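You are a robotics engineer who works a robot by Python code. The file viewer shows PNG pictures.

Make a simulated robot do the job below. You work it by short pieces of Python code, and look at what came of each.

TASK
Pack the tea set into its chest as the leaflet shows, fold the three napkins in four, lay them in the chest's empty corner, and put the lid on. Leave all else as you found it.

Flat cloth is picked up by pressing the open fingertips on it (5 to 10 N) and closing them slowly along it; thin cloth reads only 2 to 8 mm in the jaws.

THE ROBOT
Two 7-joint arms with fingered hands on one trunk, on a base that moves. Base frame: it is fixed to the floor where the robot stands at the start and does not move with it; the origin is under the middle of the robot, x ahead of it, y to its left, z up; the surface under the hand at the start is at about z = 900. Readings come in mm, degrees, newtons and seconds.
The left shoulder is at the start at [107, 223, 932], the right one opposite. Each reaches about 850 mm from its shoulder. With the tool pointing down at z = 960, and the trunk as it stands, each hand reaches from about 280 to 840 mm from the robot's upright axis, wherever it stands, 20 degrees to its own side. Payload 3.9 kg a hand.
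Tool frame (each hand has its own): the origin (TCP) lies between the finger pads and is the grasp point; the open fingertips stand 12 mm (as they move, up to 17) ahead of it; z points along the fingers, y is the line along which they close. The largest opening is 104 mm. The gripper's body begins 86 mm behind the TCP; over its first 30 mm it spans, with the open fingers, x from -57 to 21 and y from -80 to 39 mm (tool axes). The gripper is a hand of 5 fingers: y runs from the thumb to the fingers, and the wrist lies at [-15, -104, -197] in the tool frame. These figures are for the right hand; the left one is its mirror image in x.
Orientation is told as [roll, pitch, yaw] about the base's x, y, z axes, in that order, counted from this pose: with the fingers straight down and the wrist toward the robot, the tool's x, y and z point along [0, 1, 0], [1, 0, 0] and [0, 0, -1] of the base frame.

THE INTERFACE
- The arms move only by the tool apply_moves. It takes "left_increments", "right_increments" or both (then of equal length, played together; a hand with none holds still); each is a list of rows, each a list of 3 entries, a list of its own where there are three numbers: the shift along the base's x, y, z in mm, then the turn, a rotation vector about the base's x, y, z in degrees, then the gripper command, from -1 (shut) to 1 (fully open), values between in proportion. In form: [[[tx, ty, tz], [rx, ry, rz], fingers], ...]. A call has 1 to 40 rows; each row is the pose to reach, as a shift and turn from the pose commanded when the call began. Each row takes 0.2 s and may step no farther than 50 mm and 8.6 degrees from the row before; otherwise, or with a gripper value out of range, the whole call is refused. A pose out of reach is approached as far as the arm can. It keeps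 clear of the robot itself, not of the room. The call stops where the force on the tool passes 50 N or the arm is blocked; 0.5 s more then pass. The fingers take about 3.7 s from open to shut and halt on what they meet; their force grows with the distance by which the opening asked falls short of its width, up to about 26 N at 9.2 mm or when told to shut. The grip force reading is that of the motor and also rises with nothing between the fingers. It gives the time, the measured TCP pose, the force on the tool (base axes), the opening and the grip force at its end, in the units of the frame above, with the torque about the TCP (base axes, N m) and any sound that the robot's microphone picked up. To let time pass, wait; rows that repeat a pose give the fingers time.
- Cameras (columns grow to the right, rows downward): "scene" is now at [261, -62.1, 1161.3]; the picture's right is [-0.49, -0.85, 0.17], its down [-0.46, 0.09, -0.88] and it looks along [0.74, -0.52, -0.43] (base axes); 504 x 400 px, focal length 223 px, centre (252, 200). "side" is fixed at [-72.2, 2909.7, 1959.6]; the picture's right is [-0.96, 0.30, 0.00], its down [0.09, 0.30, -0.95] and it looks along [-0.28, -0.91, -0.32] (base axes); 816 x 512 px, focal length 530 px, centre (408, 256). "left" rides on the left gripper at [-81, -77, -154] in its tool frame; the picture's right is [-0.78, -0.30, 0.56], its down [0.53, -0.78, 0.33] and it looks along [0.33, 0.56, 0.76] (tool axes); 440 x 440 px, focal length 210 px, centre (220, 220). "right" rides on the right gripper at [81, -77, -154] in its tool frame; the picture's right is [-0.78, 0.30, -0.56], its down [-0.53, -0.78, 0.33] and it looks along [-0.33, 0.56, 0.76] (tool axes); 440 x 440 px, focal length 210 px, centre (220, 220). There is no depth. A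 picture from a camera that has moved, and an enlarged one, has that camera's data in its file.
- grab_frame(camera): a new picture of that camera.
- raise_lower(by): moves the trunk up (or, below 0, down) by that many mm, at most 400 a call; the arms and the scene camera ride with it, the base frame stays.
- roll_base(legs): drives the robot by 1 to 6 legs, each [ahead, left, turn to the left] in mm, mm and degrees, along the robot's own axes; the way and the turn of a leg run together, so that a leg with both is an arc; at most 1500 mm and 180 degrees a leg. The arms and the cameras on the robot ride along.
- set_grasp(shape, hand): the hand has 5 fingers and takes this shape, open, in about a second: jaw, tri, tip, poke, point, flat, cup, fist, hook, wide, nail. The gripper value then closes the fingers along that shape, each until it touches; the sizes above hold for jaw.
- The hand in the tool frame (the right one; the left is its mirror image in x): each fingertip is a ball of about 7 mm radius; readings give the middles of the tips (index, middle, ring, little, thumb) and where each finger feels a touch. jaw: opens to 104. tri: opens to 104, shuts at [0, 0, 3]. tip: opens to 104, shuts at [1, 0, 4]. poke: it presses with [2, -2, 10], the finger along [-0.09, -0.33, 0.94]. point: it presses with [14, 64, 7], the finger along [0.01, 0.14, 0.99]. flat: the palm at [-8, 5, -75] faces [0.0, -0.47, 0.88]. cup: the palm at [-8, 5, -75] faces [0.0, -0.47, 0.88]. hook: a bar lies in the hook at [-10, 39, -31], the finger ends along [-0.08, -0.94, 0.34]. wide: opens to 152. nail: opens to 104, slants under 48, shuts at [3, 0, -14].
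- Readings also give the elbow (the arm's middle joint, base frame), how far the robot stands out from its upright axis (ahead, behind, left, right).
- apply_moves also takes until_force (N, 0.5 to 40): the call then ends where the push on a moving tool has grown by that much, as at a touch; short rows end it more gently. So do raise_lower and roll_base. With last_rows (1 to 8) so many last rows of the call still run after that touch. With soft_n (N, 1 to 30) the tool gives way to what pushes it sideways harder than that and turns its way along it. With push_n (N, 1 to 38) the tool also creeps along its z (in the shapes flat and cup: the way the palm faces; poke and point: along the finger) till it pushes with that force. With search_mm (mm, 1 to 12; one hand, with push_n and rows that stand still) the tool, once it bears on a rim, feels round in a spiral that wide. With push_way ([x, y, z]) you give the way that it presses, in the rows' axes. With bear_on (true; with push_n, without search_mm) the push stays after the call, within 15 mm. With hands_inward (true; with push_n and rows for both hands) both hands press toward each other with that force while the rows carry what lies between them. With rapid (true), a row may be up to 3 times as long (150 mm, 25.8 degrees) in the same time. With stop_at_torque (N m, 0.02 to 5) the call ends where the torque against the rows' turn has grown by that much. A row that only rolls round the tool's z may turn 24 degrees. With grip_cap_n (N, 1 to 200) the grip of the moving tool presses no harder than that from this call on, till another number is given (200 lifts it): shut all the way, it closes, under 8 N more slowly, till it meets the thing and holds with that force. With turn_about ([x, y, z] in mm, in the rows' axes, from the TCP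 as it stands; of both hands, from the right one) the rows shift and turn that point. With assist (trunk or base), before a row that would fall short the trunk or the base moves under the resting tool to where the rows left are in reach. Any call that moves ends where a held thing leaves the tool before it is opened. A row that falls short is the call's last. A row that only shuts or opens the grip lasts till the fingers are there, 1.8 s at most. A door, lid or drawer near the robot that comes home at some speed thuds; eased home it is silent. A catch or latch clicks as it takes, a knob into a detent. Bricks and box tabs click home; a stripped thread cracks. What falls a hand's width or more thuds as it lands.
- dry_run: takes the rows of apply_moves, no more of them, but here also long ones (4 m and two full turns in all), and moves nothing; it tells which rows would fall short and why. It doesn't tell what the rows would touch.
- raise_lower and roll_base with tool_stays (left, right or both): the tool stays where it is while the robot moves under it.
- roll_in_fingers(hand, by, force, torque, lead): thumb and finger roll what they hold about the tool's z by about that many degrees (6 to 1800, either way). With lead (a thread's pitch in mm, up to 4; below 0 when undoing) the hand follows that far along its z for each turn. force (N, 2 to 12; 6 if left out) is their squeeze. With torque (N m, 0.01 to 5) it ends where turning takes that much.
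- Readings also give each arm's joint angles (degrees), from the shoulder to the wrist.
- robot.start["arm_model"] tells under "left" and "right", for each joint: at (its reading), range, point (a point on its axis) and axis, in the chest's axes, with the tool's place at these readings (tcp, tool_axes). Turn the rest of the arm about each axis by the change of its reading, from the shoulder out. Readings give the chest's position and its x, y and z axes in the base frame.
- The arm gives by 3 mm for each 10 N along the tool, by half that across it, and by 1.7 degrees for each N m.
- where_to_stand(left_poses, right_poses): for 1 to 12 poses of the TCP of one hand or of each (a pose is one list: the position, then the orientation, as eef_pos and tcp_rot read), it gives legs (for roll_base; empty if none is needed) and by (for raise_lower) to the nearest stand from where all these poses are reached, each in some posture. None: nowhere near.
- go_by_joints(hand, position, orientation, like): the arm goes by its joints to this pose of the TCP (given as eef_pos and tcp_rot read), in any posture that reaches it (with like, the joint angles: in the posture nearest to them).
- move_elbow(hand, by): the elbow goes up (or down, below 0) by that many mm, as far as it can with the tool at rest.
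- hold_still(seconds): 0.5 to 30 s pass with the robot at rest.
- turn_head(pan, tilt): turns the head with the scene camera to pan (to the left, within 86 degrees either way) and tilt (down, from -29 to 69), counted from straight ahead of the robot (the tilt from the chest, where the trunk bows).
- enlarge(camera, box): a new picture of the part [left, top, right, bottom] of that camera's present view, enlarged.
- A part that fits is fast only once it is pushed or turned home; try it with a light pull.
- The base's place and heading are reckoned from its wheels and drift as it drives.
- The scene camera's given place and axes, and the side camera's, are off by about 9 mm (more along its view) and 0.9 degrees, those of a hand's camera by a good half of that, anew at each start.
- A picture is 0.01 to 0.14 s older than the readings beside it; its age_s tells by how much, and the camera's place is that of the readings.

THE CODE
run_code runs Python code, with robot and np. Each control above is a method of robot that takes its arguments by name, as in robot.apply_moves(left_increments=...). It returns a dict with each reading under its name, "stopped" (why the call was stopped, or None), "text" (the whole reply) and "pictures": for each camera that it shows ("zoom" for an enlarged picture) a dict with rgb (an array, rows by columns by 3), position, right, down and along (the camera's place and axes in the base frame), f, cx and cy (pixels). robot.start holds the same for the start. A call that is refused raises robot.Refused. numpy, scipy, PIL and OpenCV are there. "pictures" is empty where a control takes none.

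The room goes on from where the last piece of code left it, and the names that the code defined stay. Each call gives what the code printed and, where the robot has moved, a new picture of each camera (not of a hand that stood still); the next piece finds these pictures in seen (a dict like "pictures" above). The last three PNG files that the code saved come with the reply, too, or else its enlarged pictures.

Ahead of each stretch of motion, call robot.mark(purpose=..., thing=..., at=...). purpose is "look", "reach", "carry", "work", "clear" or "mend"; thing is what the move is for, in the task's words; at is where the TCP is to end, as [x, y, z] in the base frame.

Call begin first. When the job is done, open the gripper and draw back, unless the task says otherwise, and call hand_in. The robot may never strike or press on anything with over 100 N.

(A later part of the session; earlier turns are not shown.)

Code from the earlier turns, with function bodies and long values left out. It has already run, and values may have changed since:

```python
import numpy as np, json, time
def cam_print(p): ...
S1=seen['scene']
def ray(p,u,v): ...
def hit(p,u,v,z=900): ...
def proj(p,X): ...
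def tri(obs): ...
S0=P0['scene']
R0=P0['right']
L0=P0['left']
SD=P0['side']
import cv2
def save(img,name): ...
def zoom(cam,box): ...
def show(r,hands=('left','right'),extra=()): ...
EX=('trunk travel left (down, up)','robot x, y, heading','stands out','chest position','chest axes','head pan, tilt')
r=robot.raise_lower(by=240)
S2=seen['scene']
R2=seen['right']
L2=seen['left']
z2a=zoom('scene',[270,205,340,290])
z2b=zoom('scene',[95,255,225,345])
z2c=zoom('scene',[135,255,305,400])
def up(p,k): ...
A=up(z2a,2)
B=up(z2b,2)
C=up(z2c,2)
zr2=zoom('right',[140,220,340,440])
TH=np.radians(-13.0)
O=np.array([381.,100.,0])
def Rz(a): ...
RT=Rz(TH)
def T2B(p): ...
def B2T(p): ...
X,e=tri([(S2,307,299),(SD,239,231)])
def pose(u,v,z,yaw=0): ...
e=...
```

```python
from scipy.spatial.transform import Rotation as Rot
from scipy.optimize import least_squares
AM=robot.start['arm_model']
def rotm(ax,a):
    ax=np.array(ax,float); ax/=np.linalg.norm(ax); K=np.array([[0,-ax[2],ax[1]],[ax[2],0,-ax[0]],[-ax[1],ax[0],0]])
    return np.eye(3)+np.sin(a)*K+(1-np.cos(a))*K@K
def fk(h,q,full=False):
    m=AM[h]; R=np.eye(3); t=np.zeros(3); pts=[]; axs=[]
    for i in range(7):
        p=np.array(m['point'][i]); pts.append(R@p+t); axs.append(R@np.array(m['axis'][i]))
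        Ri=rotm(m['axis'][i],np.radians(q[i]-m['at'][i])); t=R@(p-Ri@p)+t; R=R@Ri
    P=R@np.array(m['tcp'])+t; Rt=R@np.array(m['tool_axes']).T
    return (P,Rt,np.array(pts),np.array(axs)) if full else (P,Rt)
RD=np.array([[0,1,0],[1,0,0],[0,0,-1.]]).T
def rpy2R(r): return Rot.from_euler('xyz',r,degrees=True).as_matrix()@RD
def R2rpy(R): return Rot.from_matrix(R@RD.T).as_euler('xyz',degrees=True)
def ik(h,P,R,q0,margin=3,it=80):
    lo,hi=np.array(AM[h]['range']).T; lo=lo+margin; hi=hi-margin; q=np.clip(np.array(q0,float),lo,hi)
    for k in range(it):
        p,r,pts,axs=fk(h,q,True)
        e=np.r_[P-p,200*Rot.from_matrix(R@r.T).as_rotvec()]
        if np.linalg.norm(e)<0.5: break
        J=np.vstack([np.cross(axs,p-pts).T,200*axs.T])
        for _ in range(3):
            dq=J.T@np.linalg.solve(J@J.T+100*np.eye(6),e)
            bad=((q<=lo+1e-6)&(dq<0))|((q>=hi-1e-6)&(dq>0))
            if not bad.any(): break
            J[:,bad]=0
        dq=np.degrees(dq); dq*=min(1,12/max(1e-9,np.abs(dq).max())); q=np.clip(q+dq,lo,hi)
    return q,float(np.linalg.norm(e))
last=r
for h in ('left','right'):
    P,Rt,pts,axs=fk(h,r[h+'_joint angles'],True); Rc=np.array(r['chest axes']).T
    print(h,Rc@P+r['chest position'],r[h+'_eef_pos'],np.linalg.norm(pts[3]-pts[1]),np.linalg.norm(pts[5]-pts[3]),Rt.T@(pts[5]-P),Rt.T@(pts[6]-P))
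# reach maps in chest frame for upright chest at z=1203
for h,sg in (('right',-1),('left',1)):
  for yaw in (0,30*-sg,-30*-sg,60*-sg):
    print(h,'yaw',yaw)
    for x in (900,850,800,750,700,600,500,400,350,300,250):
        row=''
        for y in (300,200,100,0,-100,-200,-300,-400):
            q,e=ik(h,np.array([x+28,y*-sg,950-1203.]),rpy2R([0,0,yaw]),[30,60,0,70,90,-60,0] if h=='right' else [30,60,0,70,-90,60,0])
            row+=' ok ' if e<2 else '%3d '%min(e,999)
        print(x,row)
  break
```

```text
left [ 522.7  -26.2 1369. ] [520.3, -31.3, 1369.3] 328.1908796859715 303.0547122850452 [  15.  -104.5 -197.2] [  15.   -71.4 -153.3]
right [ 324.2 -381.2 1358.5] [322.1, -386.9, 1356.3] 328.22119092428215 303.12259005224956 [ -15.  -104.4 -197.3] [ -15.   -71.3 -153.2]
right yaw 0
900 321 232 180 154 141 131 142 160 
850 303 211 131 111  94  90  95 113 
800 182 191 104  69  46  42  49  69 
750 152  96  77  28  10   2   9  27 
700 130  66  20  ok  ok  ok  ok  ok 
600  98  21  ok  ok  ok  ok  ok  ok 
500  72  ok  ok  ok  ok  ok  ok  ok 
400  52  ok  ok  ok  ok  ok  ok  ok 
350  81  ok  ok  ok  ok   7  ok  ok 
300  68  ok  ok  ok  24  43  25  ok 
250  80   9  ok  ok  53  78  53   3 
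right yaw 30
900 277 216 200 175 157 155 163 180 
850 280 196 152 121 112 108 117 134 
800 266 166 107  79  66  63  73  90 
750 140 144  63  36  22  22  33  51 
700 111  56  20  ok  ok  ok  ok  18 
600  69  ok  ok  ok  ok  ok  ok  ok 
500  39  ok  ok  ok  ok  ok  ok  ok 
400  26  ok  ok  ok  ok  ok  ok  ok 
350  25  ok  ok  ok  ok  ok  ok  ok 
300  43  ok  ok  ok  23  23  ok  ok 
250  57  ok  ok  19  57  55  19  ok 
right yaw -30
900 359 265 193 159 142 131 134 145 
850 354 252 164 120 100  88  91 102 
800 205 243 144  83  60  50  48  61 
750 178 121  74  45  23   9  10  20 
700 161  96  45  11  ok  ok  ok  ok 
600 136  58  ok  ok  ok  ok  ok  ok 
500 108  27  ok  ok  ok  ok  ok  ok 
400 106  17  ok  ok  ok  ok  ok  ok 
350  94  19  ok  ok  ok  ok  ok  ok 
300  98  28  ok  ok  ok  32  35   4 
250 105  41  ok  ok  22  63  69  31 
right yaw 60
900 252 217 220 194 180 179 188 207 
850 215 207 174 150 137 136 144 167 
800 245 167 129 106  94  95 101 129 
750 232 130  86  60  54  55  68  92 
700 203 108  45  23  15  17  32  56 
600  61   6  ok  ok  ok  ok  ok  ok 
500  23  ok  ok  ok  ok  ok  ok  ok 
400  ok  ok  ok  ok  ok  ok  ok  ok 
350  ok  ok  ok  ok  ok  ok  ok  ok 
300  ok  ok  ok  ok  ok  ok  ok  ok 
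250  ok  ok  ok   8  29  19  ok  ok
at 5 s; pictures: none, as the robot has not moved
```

```python
def leg_to(r,u,v,head=-13.0):
    x,y,h=r['robot x, y, heading']; tgt=T2B([u,v,0])[:2]
    d=Rz(np.radians(-h))[:2,:2]@(tgt-np.array([x,y])); th=np.radians(head-h)
    if abs(th)<1e-4: return [float(d[0]),float(d[1]),0.0]
    M=np.array([[np.sin(th)/th,-(1-np.cos(th))/th],[(1-np.cos(th))/th,np.sin(th)/th]])
    a,l=np.linalg.solve(M,d); return [float(a),float(l),float(np.degrees(th))]
leg=leg_to(last,-140,-835); print(leg)
robot.mark(purpose='reach',thing='tea set and chest',at=[float(x) for x in T2B([182,-1222,1356])])
last=robot.roll_base(legs=[leg]); show(last,extra=EX); print(B2T(list(last['robot x, y, heading'][:2])+[0]))
```

```text
[133.54172469500693, -672.4334299934092, -12.8]
t 9.6 stopped None
  left pos [541.1, -851.6, 1369.0] rot [-0.2, 0.0, -14.3] F [0.0, 0.1, 0.2] T [-0.01, 0.0, 0.02] w 103.7 g 0.1 jaw elbow [352.0, -565.0, 1414.0] J [131.2, 0.0, -84.4, 49.1, -91.4, 96.0, -130.6]
  right pos [261.5, -1147.4, 1357.6] rot [0.1, 0.0, -14.2] F [0.0, -0.3, -0.3] T [0.03, -0.04, 0.02] w 103.7 g 0.1 jaw elbow [-96.0, -1166.0, 1390.0] J [17.0, 124.0, 25.5, 98.1, 121.3, -86.0, 20.8]
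   trunk travel left (down, up) : [-317.0, 75.0]
   robot x, y, heading : [42.0, -692.3, -14.2]
   stands out : [600.0, 360.0, 280.0, 570.0]
   chest position : [20.5, -690.3, 1202.4]
   chest axes : [[0.9686, -0.2478, -0.0218], [0.2479, 0.9688, 0.0007], [0.021, -0.0061, 0.9998]]
   head pan, tilt : [-69.9, 8.0]
[-152.1 -848.3    0. ]
at 10 s; pictures: scene, right, left, side
```

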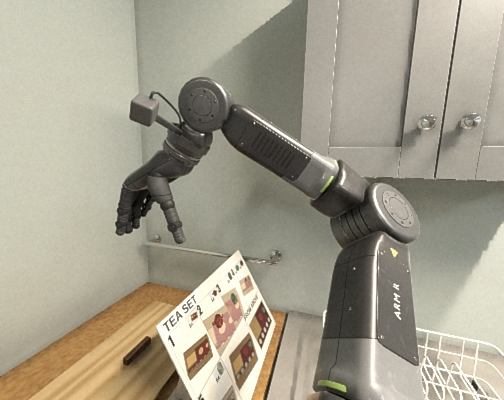

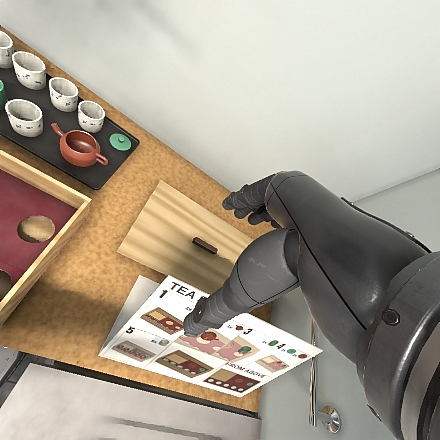

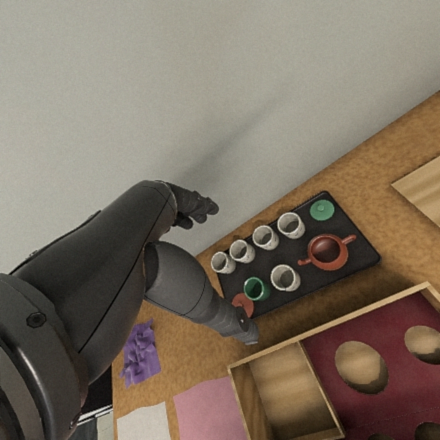

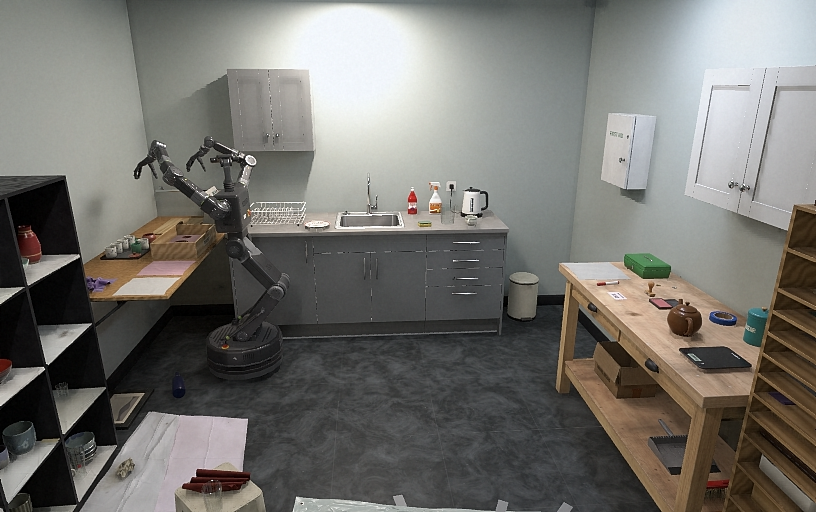

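```python
S3=seen['scene']; R3=seen['right']; L3=seen['left']
def mosaic(cam,box,k=6):
    # high-res picture of a box, from tiles; returns a camera dict
    base=robot.grab_frame(camera=cam)['pictures'][cam]; H,W=base['rgb'].shape[:2]
    l,t,r_,b=box; out=np.zeros((int((b-t)*k),int((r_-l)*k),3),np.uint8)
    tw,th=int(W/k)-2,int(H/k)-2
    for y in range(t,b,th-2):
        for x in range(l,r_,tw-2):
            x0=max(0,min(x,W-tw)); y0=max(0,min(y,H-th))
            z=zoom(cam,[x0,y0,x0+tw,y0+th]); s=z['f']/base['f']
            # zoom pixel (edge coords) -> base -> out
            a=k/s; ox=(base['cx']-z['cx']/s-l)*k; oy=(base['cy']-z['cy']/s-t)*k
            M=np.array([[a,0,ox+0.5*a-0.5],[0,a,oy+0.5*a-0.5]])
            w=cv2.warpAffine(z['rgb'],M,(out.shape[1],out.shape[0]),flags=cv2.INTER_CUBIC,borderMode=cv2.BORDER_REPLICATE)
            m=cv2.warpAffine(np.ones(z['rgb'].shape[:2],np.uint8),M,(out.shape[1],out.shape[0]),flags=cv2.INTER_NEAREST)>0
            out[m]=w[m]
    p=dict(base); p['rgb']=out; p['f']=base['f']*k; p['cx']=(base['cx']-l)*k; p['cy']=(base['cy']-t)*k
    return p
t0=time.time()
ML=mosaic('scene',[150,245,285,400]); print(time.time()-t0)
def ortho(p,org,ex,ey,w,h,res=1.0):
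    X,Y=np.meshgrid((np.arange(int(w*res))+.5)/res,(np.arange(int(h*res))+.5)/res)
    D=np.array(org)[None,None]+X[...,None]*np.array(ex)+Y[...,None]*np.array(ey)-np.array(p['position'])
    wv=D@np.array(p['along']); u=p['cx']+p['f']*(D@np.array(p['right']))/wv-.5; v=p['cy']+p['f']*(D@np.array(p['down']))/wv-.5
    u[wv<=0]=-10
    return cv2.remap(p['rgb'],u.astype(np.float32),v.astype(np.float32),cv2.INTER_CUBIC)
TL,e=tri([(S3,155,325),(R3,167,275)]); TR,e2=tri([(S3,238,250),(R3,323,350)]); BR,e3=tri([(S3,276,320),(R3,263,397)])
print(B2T(TL),e,B2T(TR),e2,B2T(BR),e3)
ex=(TR-TL)/np.linalg.norm(TR-TL); ey=(BR-TR)/np.linalg.norm(BR-TR)
save(ortho(ML,TL-10*ex-10*ey,ex,ey,460,330,3),'a.png'); save(ML['rgb'],'b.png')
```

```text
1.612433671951294
[  182.3 -1259.1  1167.7] [2.1350965695497583, 2.1350965695495545] [  187.8 -1692.   1160.4] [2.1592697676367574, 2.1592697676365047] [   53.9 -1855.6   806.6] [15.153651410715298, 15.153651410715652]
at 10 s; pictures: a.png, b.png
```

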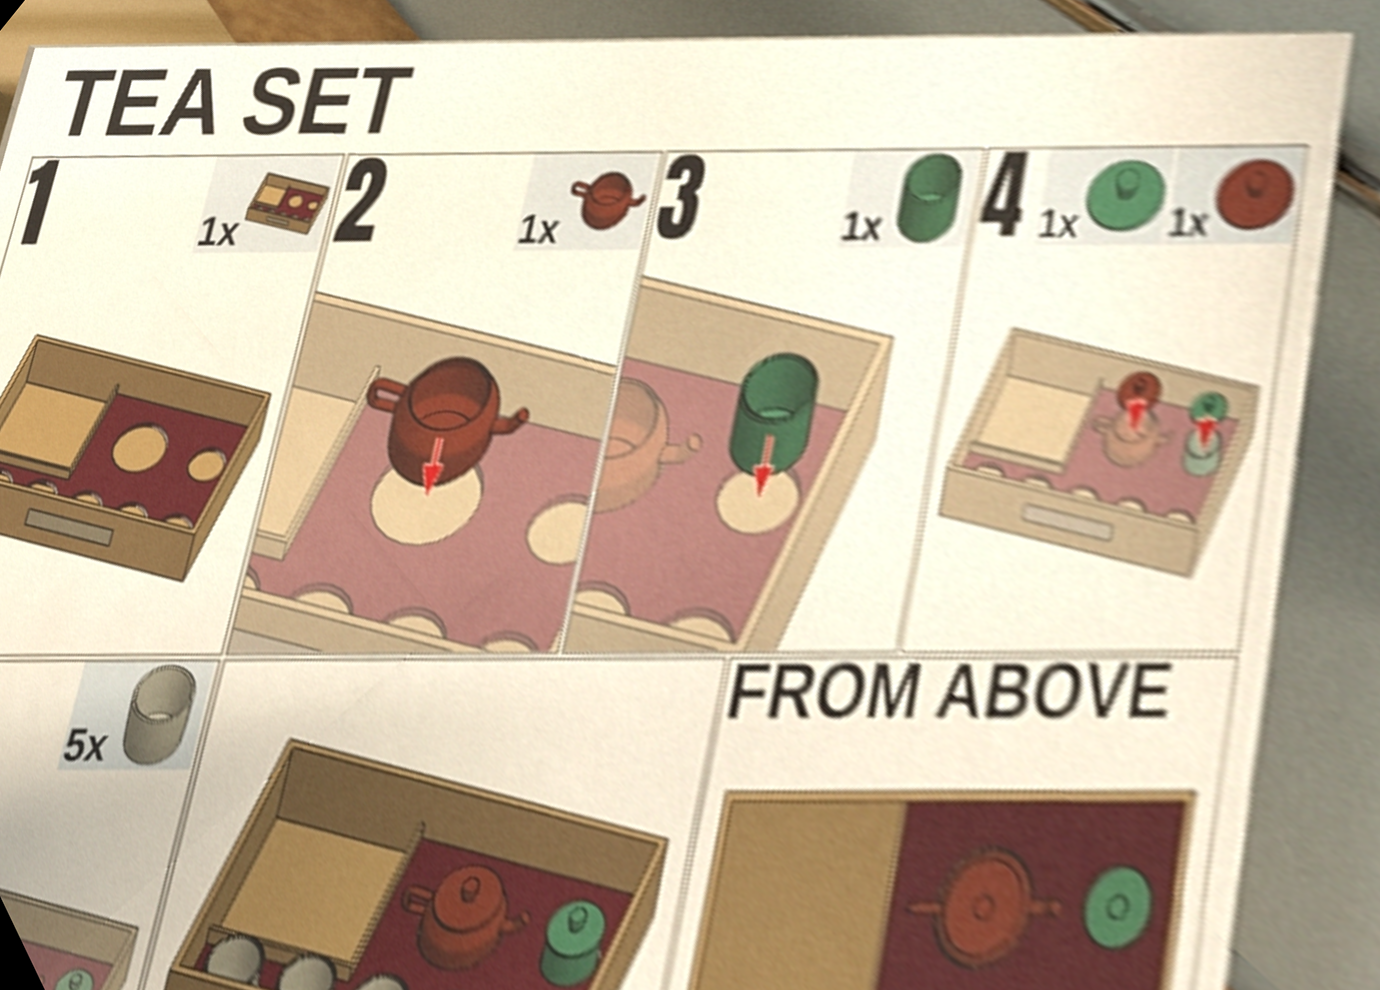

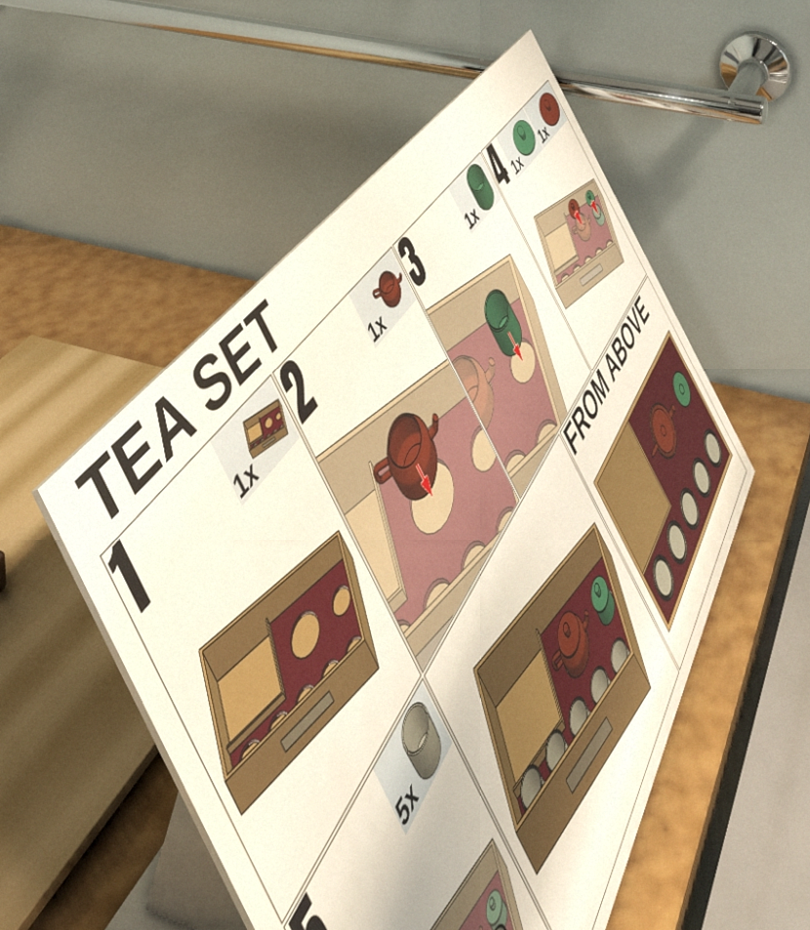

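```python
MR=mosaic('right',[90,265,330,405],5)
BR=hit(ML,755,468,903); print(B2T(BR)); ey=(BR-TR); ey-=ex*(ey@ex); ey/=np.linalg.norm(ey)
save(ortho(MR,TL-10*ex+140*ey,ex,ey,460,180,3),'a.png')
ML3=mosaic('left',[200,170,440,440],4); MR3=mosaic('right',[0,20,260,340],4)
robot.mark(purpose='look',thing='tea set and chest',at=last['right_eef_pos'])
last=robot.turn_head(pan=0,tilt=54); show(last,extra=EX)
```

```text
[   31.6 -1690.4   903. ]
t 11.4 stopped None
  left pos [540.7, -854.2, 1369.2] rot [0.0, 0.0, -14.3] F [-0.1, -0.1, -0.1] T [0.01, -0.03, 0.01] w 103.7 g 0.0 jaw elbow [351.0, -566.0, 1414.0] J [131.2, -0.2, -84.5, 48.8, -91.4, 96.0, -130.8]
  right pos [261.2, -1149.7, 1356.8] rot [0.3, 0.0, -14.2] F [-0.1, -0.1, -0.1] T [0.0, -0.03, 0.0] w 103.7 g 0.1 jaw elbow [-96.0, -1166.0, 1390.0] J [17.0, 123.9, 25.4, 98.1, 121.3, -86.0, 20.7]
   trunk travel left (down, up) : [-317.0, 75.0]
   robot x, y, heading : [41.9, -692.5, -14.2]
   stands out : [600.0, 360.0, 280.0, 570.0]
   chest position : [20.1, -692.0, 1202.4]
   chest axes : [[0.9685, -0.2479, -0.0218], [0.248, 0.9687, 0.002], [0.0207, -0.0074, 0.9998]]
   head pan, tilt : [-0.1, 54.0]
at 11 s; pictures: scene, side, a.png
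```

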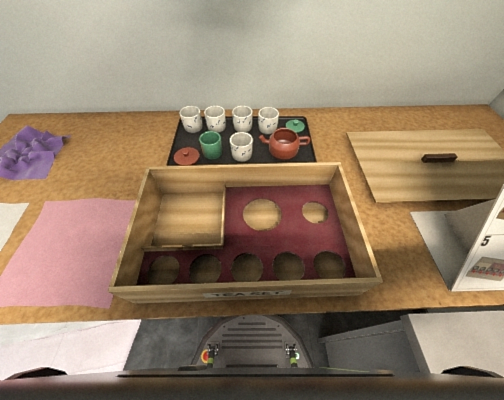

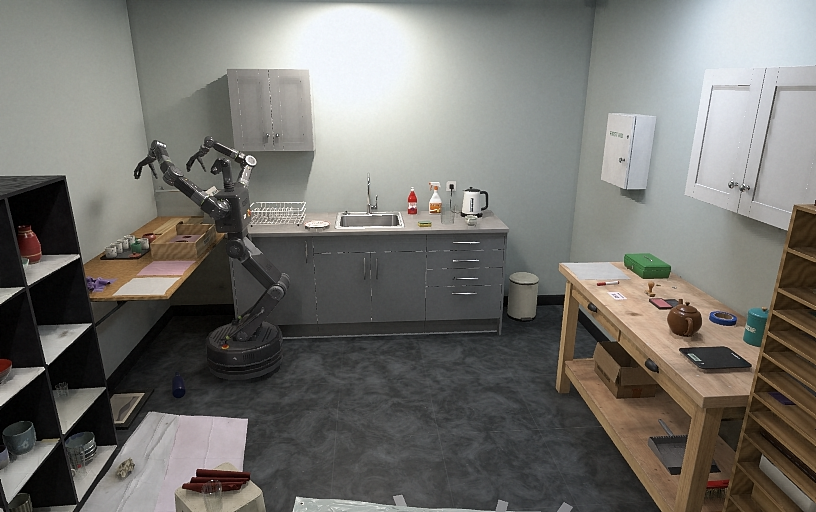

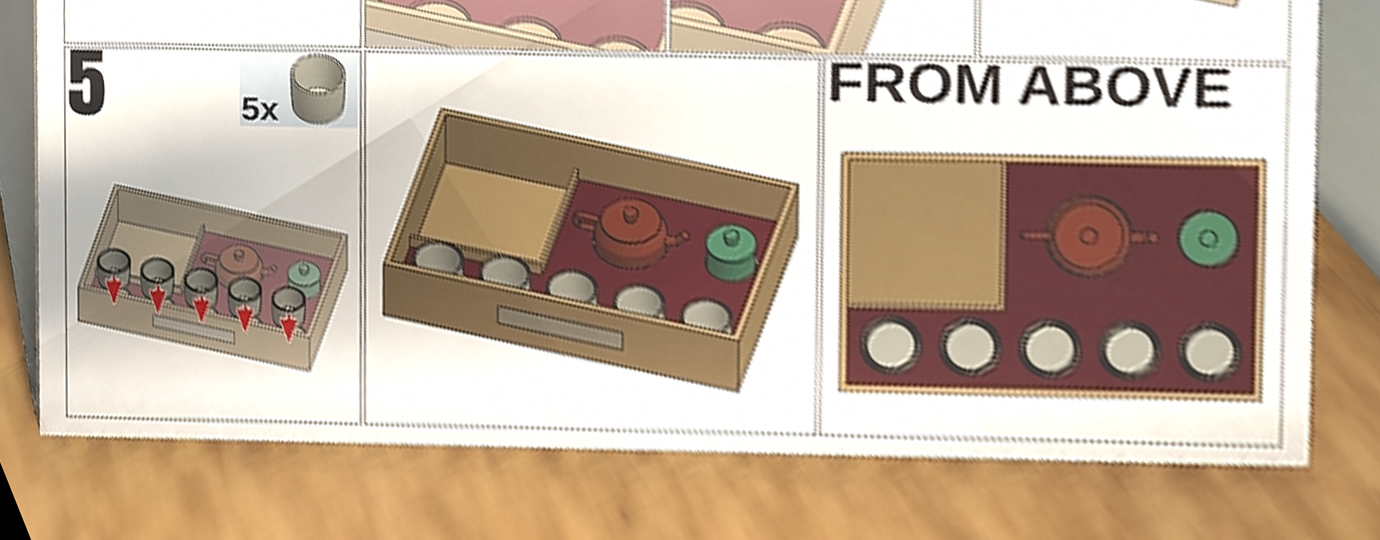

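```python
def tag(p,cam,r):
    p['cam']=cam; return p
MS4=tag(mosaic('scene',[100,95,395,310],5),'scene',last)
ML4=tag(mosaic('left',[200,170,440,440],4),'left',last); MR4=tag(mosaic('right',[0,20,260,340],4),'right',last)
save(MS4['rgb'],'a.png'); save(ML4['rgb'],'b.png'); save(MR4['rgb'],'c.png')
for p in (MS4,ML4,MR4): cam_print({k:v for k,v in p.items() if k!='cam'})
```

```text
{'position': [121.5, -718.6, 1391.7], 'right': [-0.25, -0.968, -0.002], 'down': [-0.795, 0.206, -0.57], 'along': [0.552, -0.141, -0.822], 'f': 1114.5, 'cx': 760.0, 'cy': 525.0, 'age_s': 0.028, 'rgb': (1075, 1475, 3)}
{'position': [445.9, -914.0, 1522.8], 'right': [-0.479, -0.679, -0.556], 'down': [-0.619, 0.71, -0.335], 'along': [0.622, 0.184, -0.761], 'f': 839.6, 'cx': 80.0, 'cy': 200.0, 'age_s': 0.031, 'rgb': (1080, 960, 3)}
{'position': [206.5, -1052.2, 1510.6], 'right': [0.094, -0.827, 0.554], 'down': [-0.884, -0.325, -0.336], 'along': [0.458, -0.459, -0.761], 'f': 839.6, 'cx': 880.0, 'cy': 800.0, 'age_s': 0.054, 'rgb': (1280, 1040, 3)}
at 11 s; pictures: a.png, b.png, c.png
```

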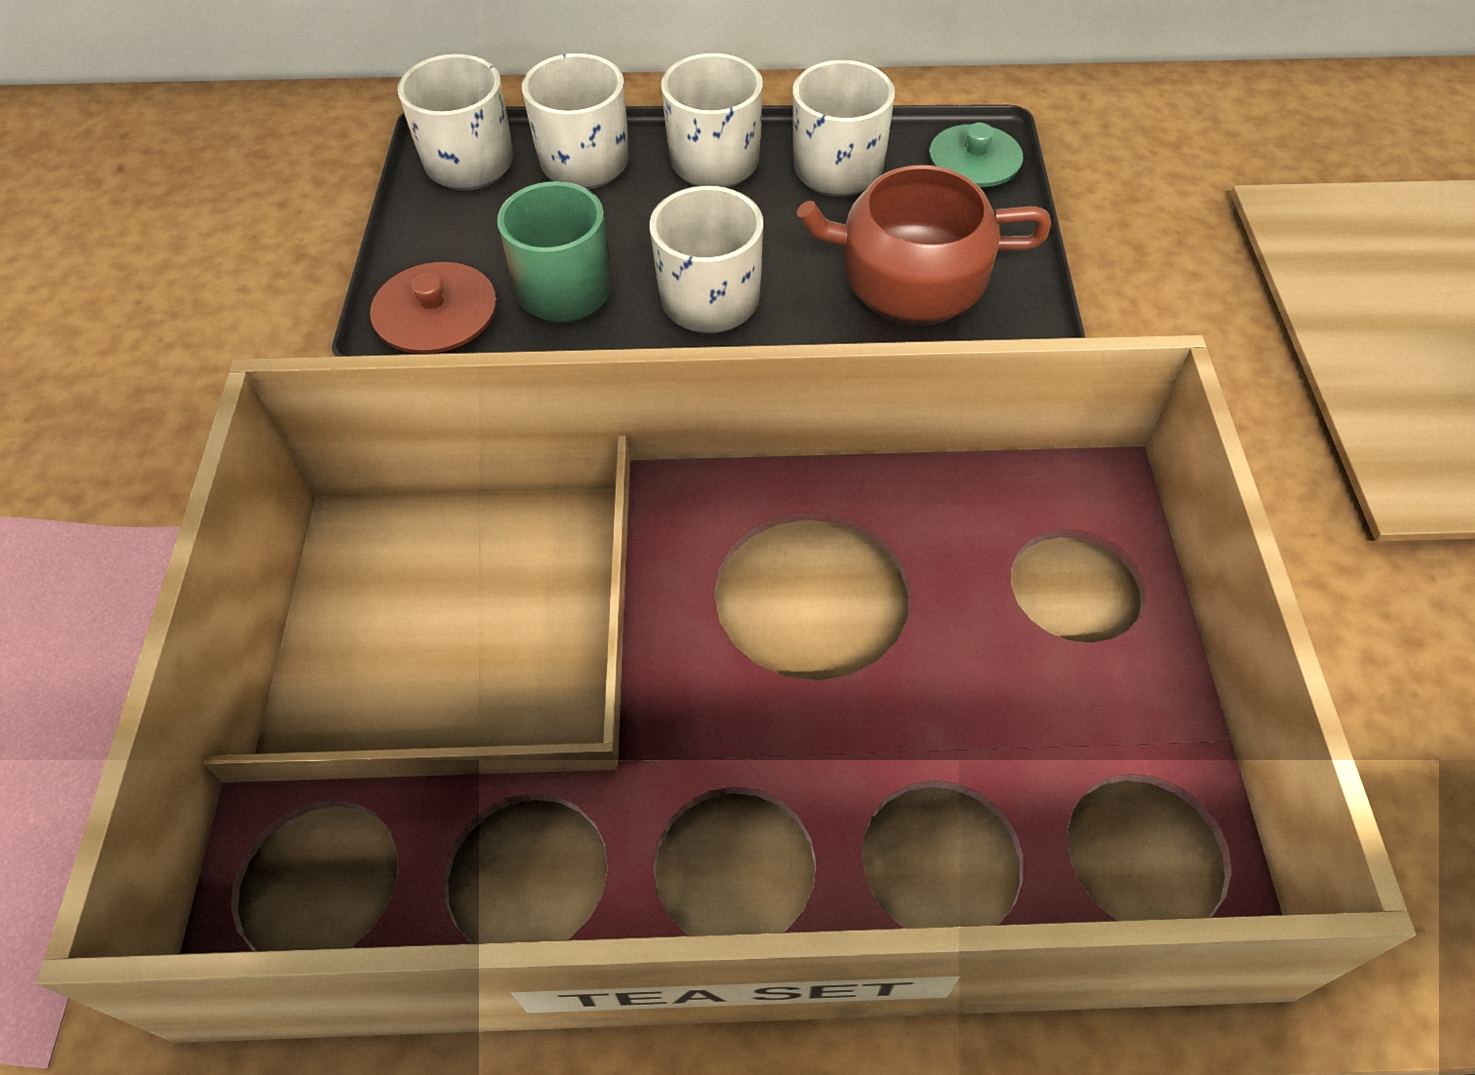

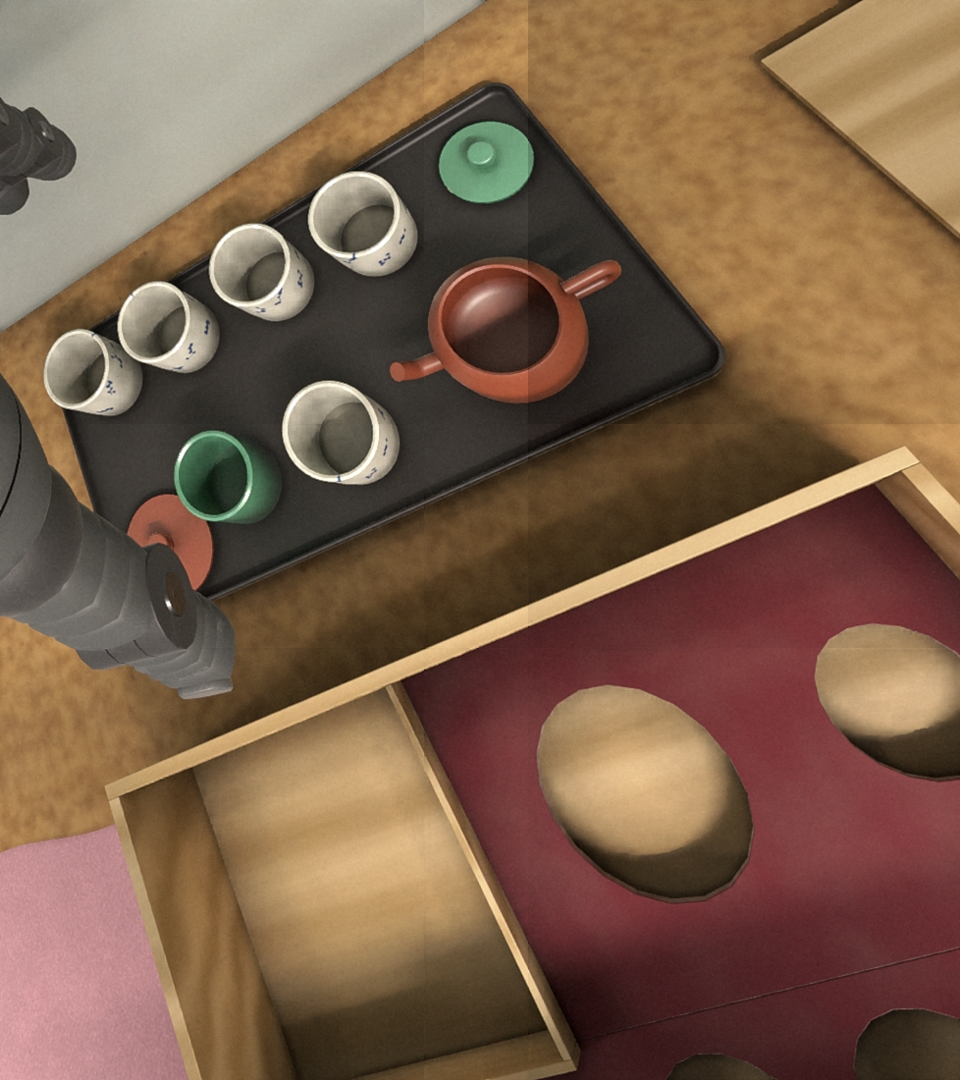

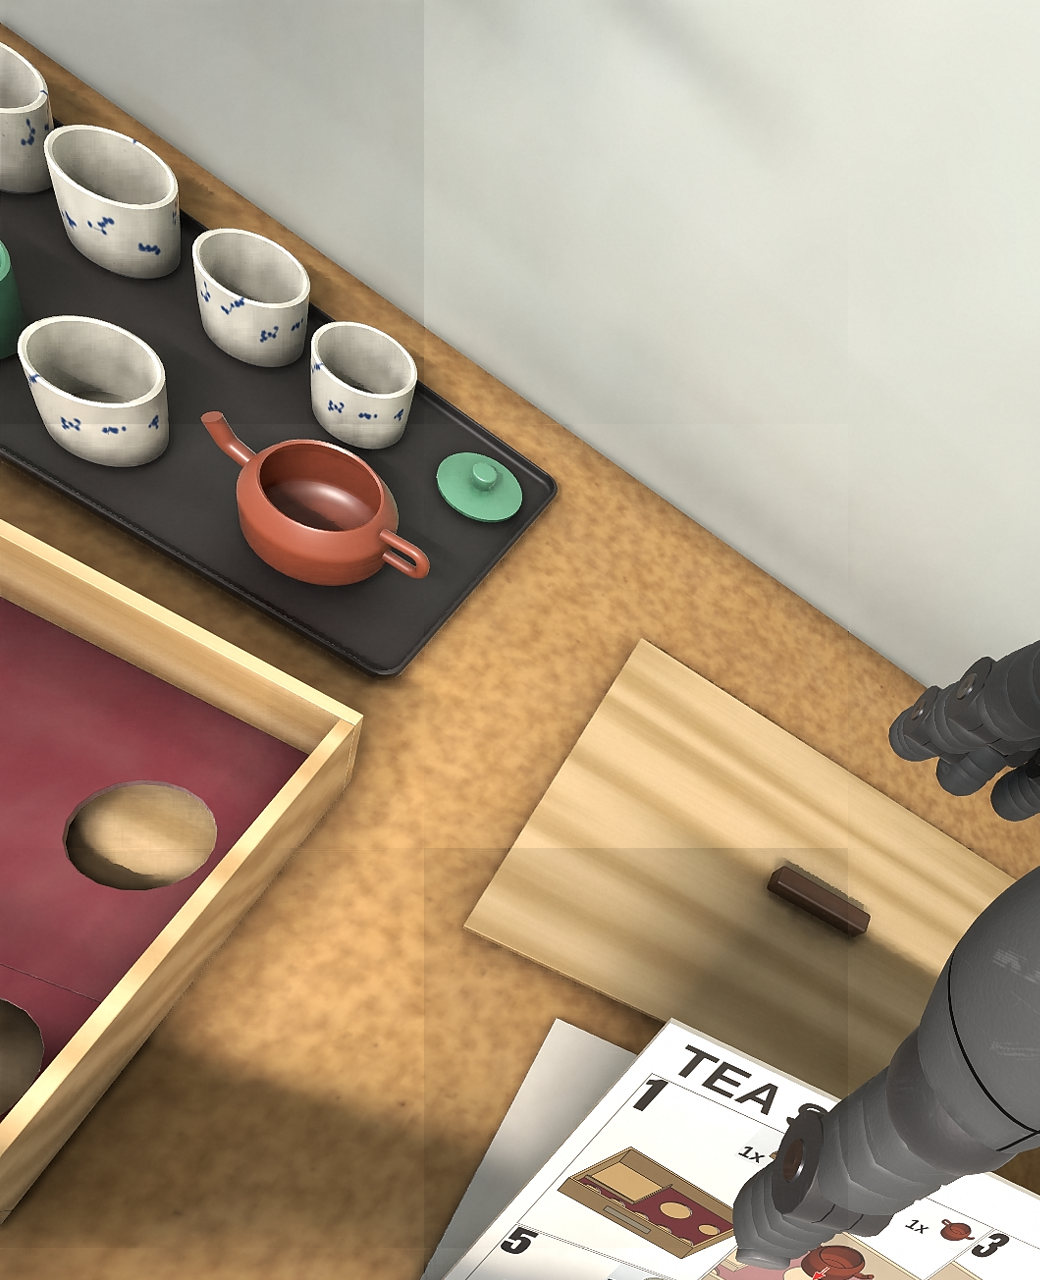

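```python
import pickle
V={}
def addv(name,p,cam,ep):
    q=dict(p); q['cam']=cam; q['ep']=ep; V[name]=q; return q
for n,p,c in (('S0',S0,'scene'),('S1',S1,'scene'),('S2',S2,'scene'),('R0',R0,'right'),('R2',R2,'right'),('L0',L0,'left'),('L2',L2,'left')): addv(n,p,c,0)
addv('MS4',MS4,'scene',1); addv('ML4',ML4,'left',1); addv('MR4',MR4,'right',1)
addv('S2c',C,'scene',0); addv('S2b',B,'scene',0); addv('R2z',up(zr2,2),'right',0)
CAL={c:np.zeros(6) for c in ('scene','left','right')}; EP={0:np.zeros(3),1:np.zeros(3)}
PIV=T2B([0,-850,0])
def cor(p,cal=None,ep=None):
    cal=CAL if cal is None else cal; ep=EP if ep is None else ep
    e=cal[p['cam']]; R=np.array([p['right'],p['down'],p['along']],float).T
    U,_,Wt=np.linalg.svd(R); R=U@Wt
    pos=np.array(p['position'])+R@e[:3]; R=R@Rot.from_rotvec(np.radians(e[3:])).as_matrix()
    o=ep.get(p.get('ep'),np.zeros(3)); Re=Rz(np.radians(o[2])); pos=PIV+Re@(pos-PIV)+[o[0],o[1],0]; R=Re@R
    q=dict(p); q['position']=pos; q['right'],q['down'],q['along']=R.T; return q
def projN(p,X):
    d=np.atleast_2d(X)-np.array(p['position']); w=d@np.array(p['along'])
    return np.c_[p['cx']+p['f']*(d@np.array(p['right']))/w, p['cy']+p['f']*(d@np.array(p['down']))/w]
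def top(p,u0,u1,v0,v1,z=900,res=2.0):
    # top view, table frame: u up, v left
    return ortho(p,T2B([u1,v1,z]),RT@[0,-1,0],RT@[-1,0,0],v1-v0,u1-u0,res)
OBS=[]
def ob(view,**pts):
    for k,(u,v) in pts.items(): OBS.append((view,k,u+.5,v+.5))
ob('MS4',FL=(231,361),FR=(1204,335),NR=(1416,935),NL=(38,984),FLi=(246,372),FRi=(1189,348),NRi=(1384,912),NLi=(67,959),DV=(613,751),NLb=(170,1042),NRb=(1296,1000),LFL=(1234,186),LNL=(1379,535),gk=(980,131),rk=(426,282),sp=(806,209),
   c1=(450,86.5),c2=(573,85.5),c3=(712.5,86),c4=(843.5,92.5),c5=(706.5,224),cad=(551,216.5),pot=(926,204),hp=(812.5,594),hc=(1077.5,585))
ob('ML4',FL=(105,788),FR=(906,446),FLi=(121,796),FRi=(902,469),DV=(574,1067),LFL=(760,61),gk=(481,153),sp=(397,371),c1=(77.5,367.5),c2=(153.5,322),c3=(249.5,265),c4=(354.5,214.5),c5=(330,432),cad=(213.5,475.5),pot=(499.5,318.5),hp=(645,791))
ob('MR4',FR=(364,716),FRi=(342,720),LFL=(641,638),LNL=(464,926),gk=(484,472),sp=(212,416),c2=(111,166.5),c3=(251,267.5),c4=(363.5,358.5),c5=(91.5,363),pot=(321,486.5),hc=(140,835))
ob('S2c',NL=(473,622),FL=(90,372),FR=(596,65),NR=(896,156),DV=(552,395),LFL=(483,54),hp=(535,295),hc=(638,207))
ob('S2b',c1=(183,365),c2=(335,295),c3=(485,228),c4=(615,176),c5=(630,297),cad=(468,380),pot=(790,201),rk=(341,540),gk=(728,172),sp=(699,254))
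ob('R2z',FL=(370,107),FR=(731,456),NR=(657,857),NL=(146,462),NLb=(92,451),DV=(386,466),rk=(424,64),hp=(492,424),hc=(592,511))
# table texture matches
def texmatch(a,b,cells,res=1.0,half=25,srch=16):
    out=[]; pa,pb=cor(V[a]),cor(V[b])
    for (u,v) in cells:
        ia=top(pa,u-half,u+half,v-half,v+half,900,res); ib=top(pb,u-half-srch,u+half+srch,v-half-srch,v+half+srch,900,res)
        ok=True; g=[]
        for im in (ia,ib):
            f=im.astype(np.float32); rb=f[...,0]/(f[...,2]+1)
            if (rb<1.35).mean()>0.005 or (f[...,1]/(f[...,0]+1)<0.6).mean()>0.005: ok=False
            l=np.log(f.mean(2)+1); g.append(cv2.GaussianBlur(l,(0,0),2*res)-cv2.GaussianBlur(l,(0,0),8*res))
        if not ok: continue
        m=cv2.matchTemplate(g[1],g[0],cv2.TM_CCOEFF_NORMED); _,mx,_,(x,y)=cv2.minMaxLoc(m)
        if mx<0.7 or x in(0,m.shape[1]-1) or y in (0,m.shape[0]-1): continue
        dx=0.5*(m[y,x-1]-m[y,x+1])/(m[y,x-1]-2*m[y,x]+m[y,x+1]); dy=0.5*(m[y-1,x]-m[y+1,x])/(m[y-1,x]-2*m[y,x]+m[y+1,x])
        u2=u-((y+dy)/res-srch); v2=v-((x+dx)/res-srch)
        out.append((a,proj(pa,T2B([u,v,900])),b,proj(pb,T2B([u2,v2,900]))))
    return out
TM=[]
cells0=[(u,v) for u in range(340,660,45) for v in range(-580,-30,45)]
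for a,b in (('L0','R0'),('L0','L2'),('R0','R2'),('L0','S0'),('R0','S0'),('R0','S1'),('L2','R2')):
    m=texmatch(a,b,cells0); TM+=m; print(a,b,len(m))
cells1=[(u,v) for u in range(60,660,30) for v in range(-1260,-1080,25)]
for a,b in (('MS4','MR4'),('MS4','ML4'),('ML4','MR4')):
    m=texmatch(a,b,cells1,res=1.5,half=18,srch=14); TM+=m; print(a,b,len(m))
ZG={'top':['FL','FR','NR','NL','FLi','FRi','NRi','NLi'],'cup':['c1','c2','c3','c4','c5'],'tab':['NLb','NRb'],'lid':['LFL','LNL'],'ins':['hp','hc']}
ZT=[900.,3.]
def BA(ref=1,extra=None):
    global CAL,EP,PT
    names=sorted({o[1] for o in OBS}); eps=[e for e in EP if e!=ref]; cams=['scene','left','right']
    X0=[]
    for n in names:
        oo=[(cor(V[v]),a,b) for v,k,a,b in OBS if k==n]
        X0.append(tri(oo)[0] if len(oo)>1 else hit(*oo[0],PT[n][2] if n in PT else 950))
    x0=np.r_[np.concatenate([CAL[c] for c in cams]),np.concatenate([EP[e] for e in eps]),ZT[0],np.ravel(X0)]
    vs=sorted({o[0] for o in OBS}|{t[0] for t in TM}|{t[2] for t in TM})
    byv={v:([names.index(k) for vv,k,a,b in OBS if vv==v],np.array([(a,b) for vv,k,a,b in OBS if vv==v])) for v in vs}
    pairs={}
    for a,pa,b,pb in TM: pairs.setdefault((a,b),[]).append(np.r_[pa,pb])
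    pairs={k:np.array(v) for k,v in pairs.items()}
    def hitN(p,uv,z):
        d=np.array(p['along'])+np.outer((uv[:,0]-p['cx'])/p['f'],p['right'])+np.outer((uv[:,1]-p['cy'])/p['f'],p['down'])
        return p['position']+d*((z-p['position'][2])/d[:,2])[:,None]
    def unpack(x):
        cal={c:x[6*i:6*i+6] for i,c in enumerate(cams)}; ep={ref:np.zeros(3)}; ep.update({e:x[18+3*i:21+3*i] for i,e in enumerate(eps)})
        k=18+3*len(eps); return cal,ep,x[k],x[k+1:].reshape(-1,3)
    def res(x):
        cal,ep,zt,X=unpack(x); r=[]; cv={v:cor(V[v],cal,ep) for v in vs}
        for v in vs:
            idx,uv=byv[v]
            if len(idx):
                dist=np.linalg.norm(X[idx]-cv[v]['position'],axis=1)
                r.append((((projN(cv[v],X[idx])-uv)*dist[:,None]/cv[v]['f'])/1.0).ravel())
        for (a,b),m in pairs.items():
            r.append(((hitN(cv[a],m[:,:2],zt)-hitN(cv[b],m[:,2:],zt))[:,:2]/(1.0*np.sqrt(max(1,len(m)/8)))).ravel())
        for g,l in ZG.items():
            zz=np.array([X[names.index(n),2] for n in l if n in names]); r.append((zz-(zt if g=='tab' else zz.mean()))/0.3)
        r.append(cal['scene']/[5,5,8,.55,.55,.55]); r.append(cal['left']/[3,3,4,.3,.3,.3]); r.append(cal['right']/[3,3,4,.3,.3,.3])
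        for e in eps: r.append(ep[e]/[20,20,2])
        r.append([(zt-ZT[0])/ZT[1]])
        if extra: r.append(extra({n:X[i] for i,n in enumerate(names)},cal,ep))
        return np.concatenate(r)
    s=least_squares(res,x0,loss='soft_l1',f_scale=1.5)
    cal,ep,zt,X=unpack(s.x); CAL={c:cal[c].copy() for c in cal}; EP={e:ep[e].copy() for e in ep}; PT={n:X[i] for i,n in enumerate(names)}
    print('rms',np.sqrt(np.mean(s.fun**2)),'zt',zt,{c:np.round(CAL[c],2).tolist() for c in CAL},{e:np.round(EP[e],2).tolist() for e in EP})
    return s
PT={}
s=BA()
for n in PT: print(n,B2T(PT[n]))
```

```text
L0 R0 18
L0 L2 21
R0 R2 35
L0 S0 7
R0 S0 26
R0 S1 19
L2 R2 27
MS4 MR4 60
MS4 ML4 15
ML4 MR4 34
rms 0.8647149561258781 zt 898.9120771229835 {'scene': [-1.87, -0.61, 6.03, -0.16, 0.01, -0.02], 'left': [-2.7, -0.89, -1.75, -0.38, -0.28, -0.27], 'right': [1.37, 6.56, -1.06, 0.33, -0.03, 0.22]} {1: [0.0, 0.0, 0.0], 0: [-3.17, 2.35, -0.05]}
DV [ 124.7 -796.1  947.6]
FL [ 299.2 -616.6 1002.1]
FLi [ 292.4 -625.  1002. ]
FR [  304.  -1073.7  1001.9]
FRi [  296.9 -1065.9  1001.9]
LFL [  525.6 -1179.2   909.6]
LNL [  249.7 -1181.7   909.6]
NL [  24.6 -619.4 1001.9]
NLb [  24.7 -619.6  899. ]
NLi [  32.2 -626.6 1001.9]
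NR [   28.4 -1075.5  1001.9]
NRb [   29.  -1076.3   898.9]
NRi [   36.2 -1067.5  1001.9]
c1 [ 569.6 -673.3  964.8]
c2 [ 568.1 -750.8  964.9]
c3 [ 565.9 -839.   965. ]
c4 [ 556.4 -921.7  965. ]
c5 [ 433.7 -836.   965. ]
cad [ 445.  -746.8  962.5]
gk [  562.6 -1014.8   929.3]
hc [  212.8 -1013.5   927.8]
hp [ 210.8 -886.2  927.7]
pot [ 446.2 -961.9  965.4]
rk [ 429.4 -669.5  928.8]
sp [ 448.2 -893.   962.4]
at 11 s; pictures: none, as the robot has not moved
```

```python
def grid(img,u0,u1,v0,v1,res,step=50,col=(0,255,255)):
    img=img.copy()
    for u in range(int(np.ceil(u0/step))*step,int(u1)+1,step):
        y=int(round((u1-u)*res)); cv2.line(img,(0,y),(12,y),col,1); cv2.putText(img,str(u),(14,y+4),0,0.4,col,1)
        for v in range(int(np.ceil(v0/step))*step,int(v1)+1,step):
            x=int(round((v1-v)*res)); cv2.drawMarker(img,(x,y),col,cv2.MARKER_CROSS,7,1)
    for v in range(int(np.ceil(v0/step))*step,int(v1)+1,step):
        x=int(round((v1-v)*res)); cv2.putText(img,str(v),(x-15,12),0,0.4,col,1)
    return img
def topg(p,u0,u1,v0,v1,z=899,res=2.0,step=50,circ=(),gam=1.0):
    im=top(cor(p),u0,u1,v0,v1,z,res)
    if gam!=1: im=(255*(im/255.)**gam).astype(np.uint8)
    im=grid(im,u0,u1,v0,v1,res,step)
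    for (u,v,r_) in circ: cv2.circle(im,(int(round(((v1-v)*res-.5)*16)),int(round(((u1-u)*res-.5)*16))),int(r_*res*16),(255,255,0),1,cv2.LINE_AA,4)
    return im
holes=[(78.5+0.72*i,-675-86*i,34) for i in range(5)]
save(topg(V['MS4'],15,315,-1090,-605,927.8,3,circ=[(210.8,-886.2,47.5),(212.8,-1013.5,32)]+holes,gam=0.7),'a.png')
cs=[tuple(B2T(PT[n])[:2])+(rr,) for n,rr in (('c1',31),('c2',31),('c3',31),('c4',31),('c5',31),('cad',29),('pot',34))]
save(np.vstack([topg(V['MS4'],380,620,-1070,-610,965,3,circ=cs),topg(V['ML4'],380,620,-1070,-610,965,3,circ=cs)]),'b.png')
```

```text
at 11 s; pictures: a.png, b.png
```

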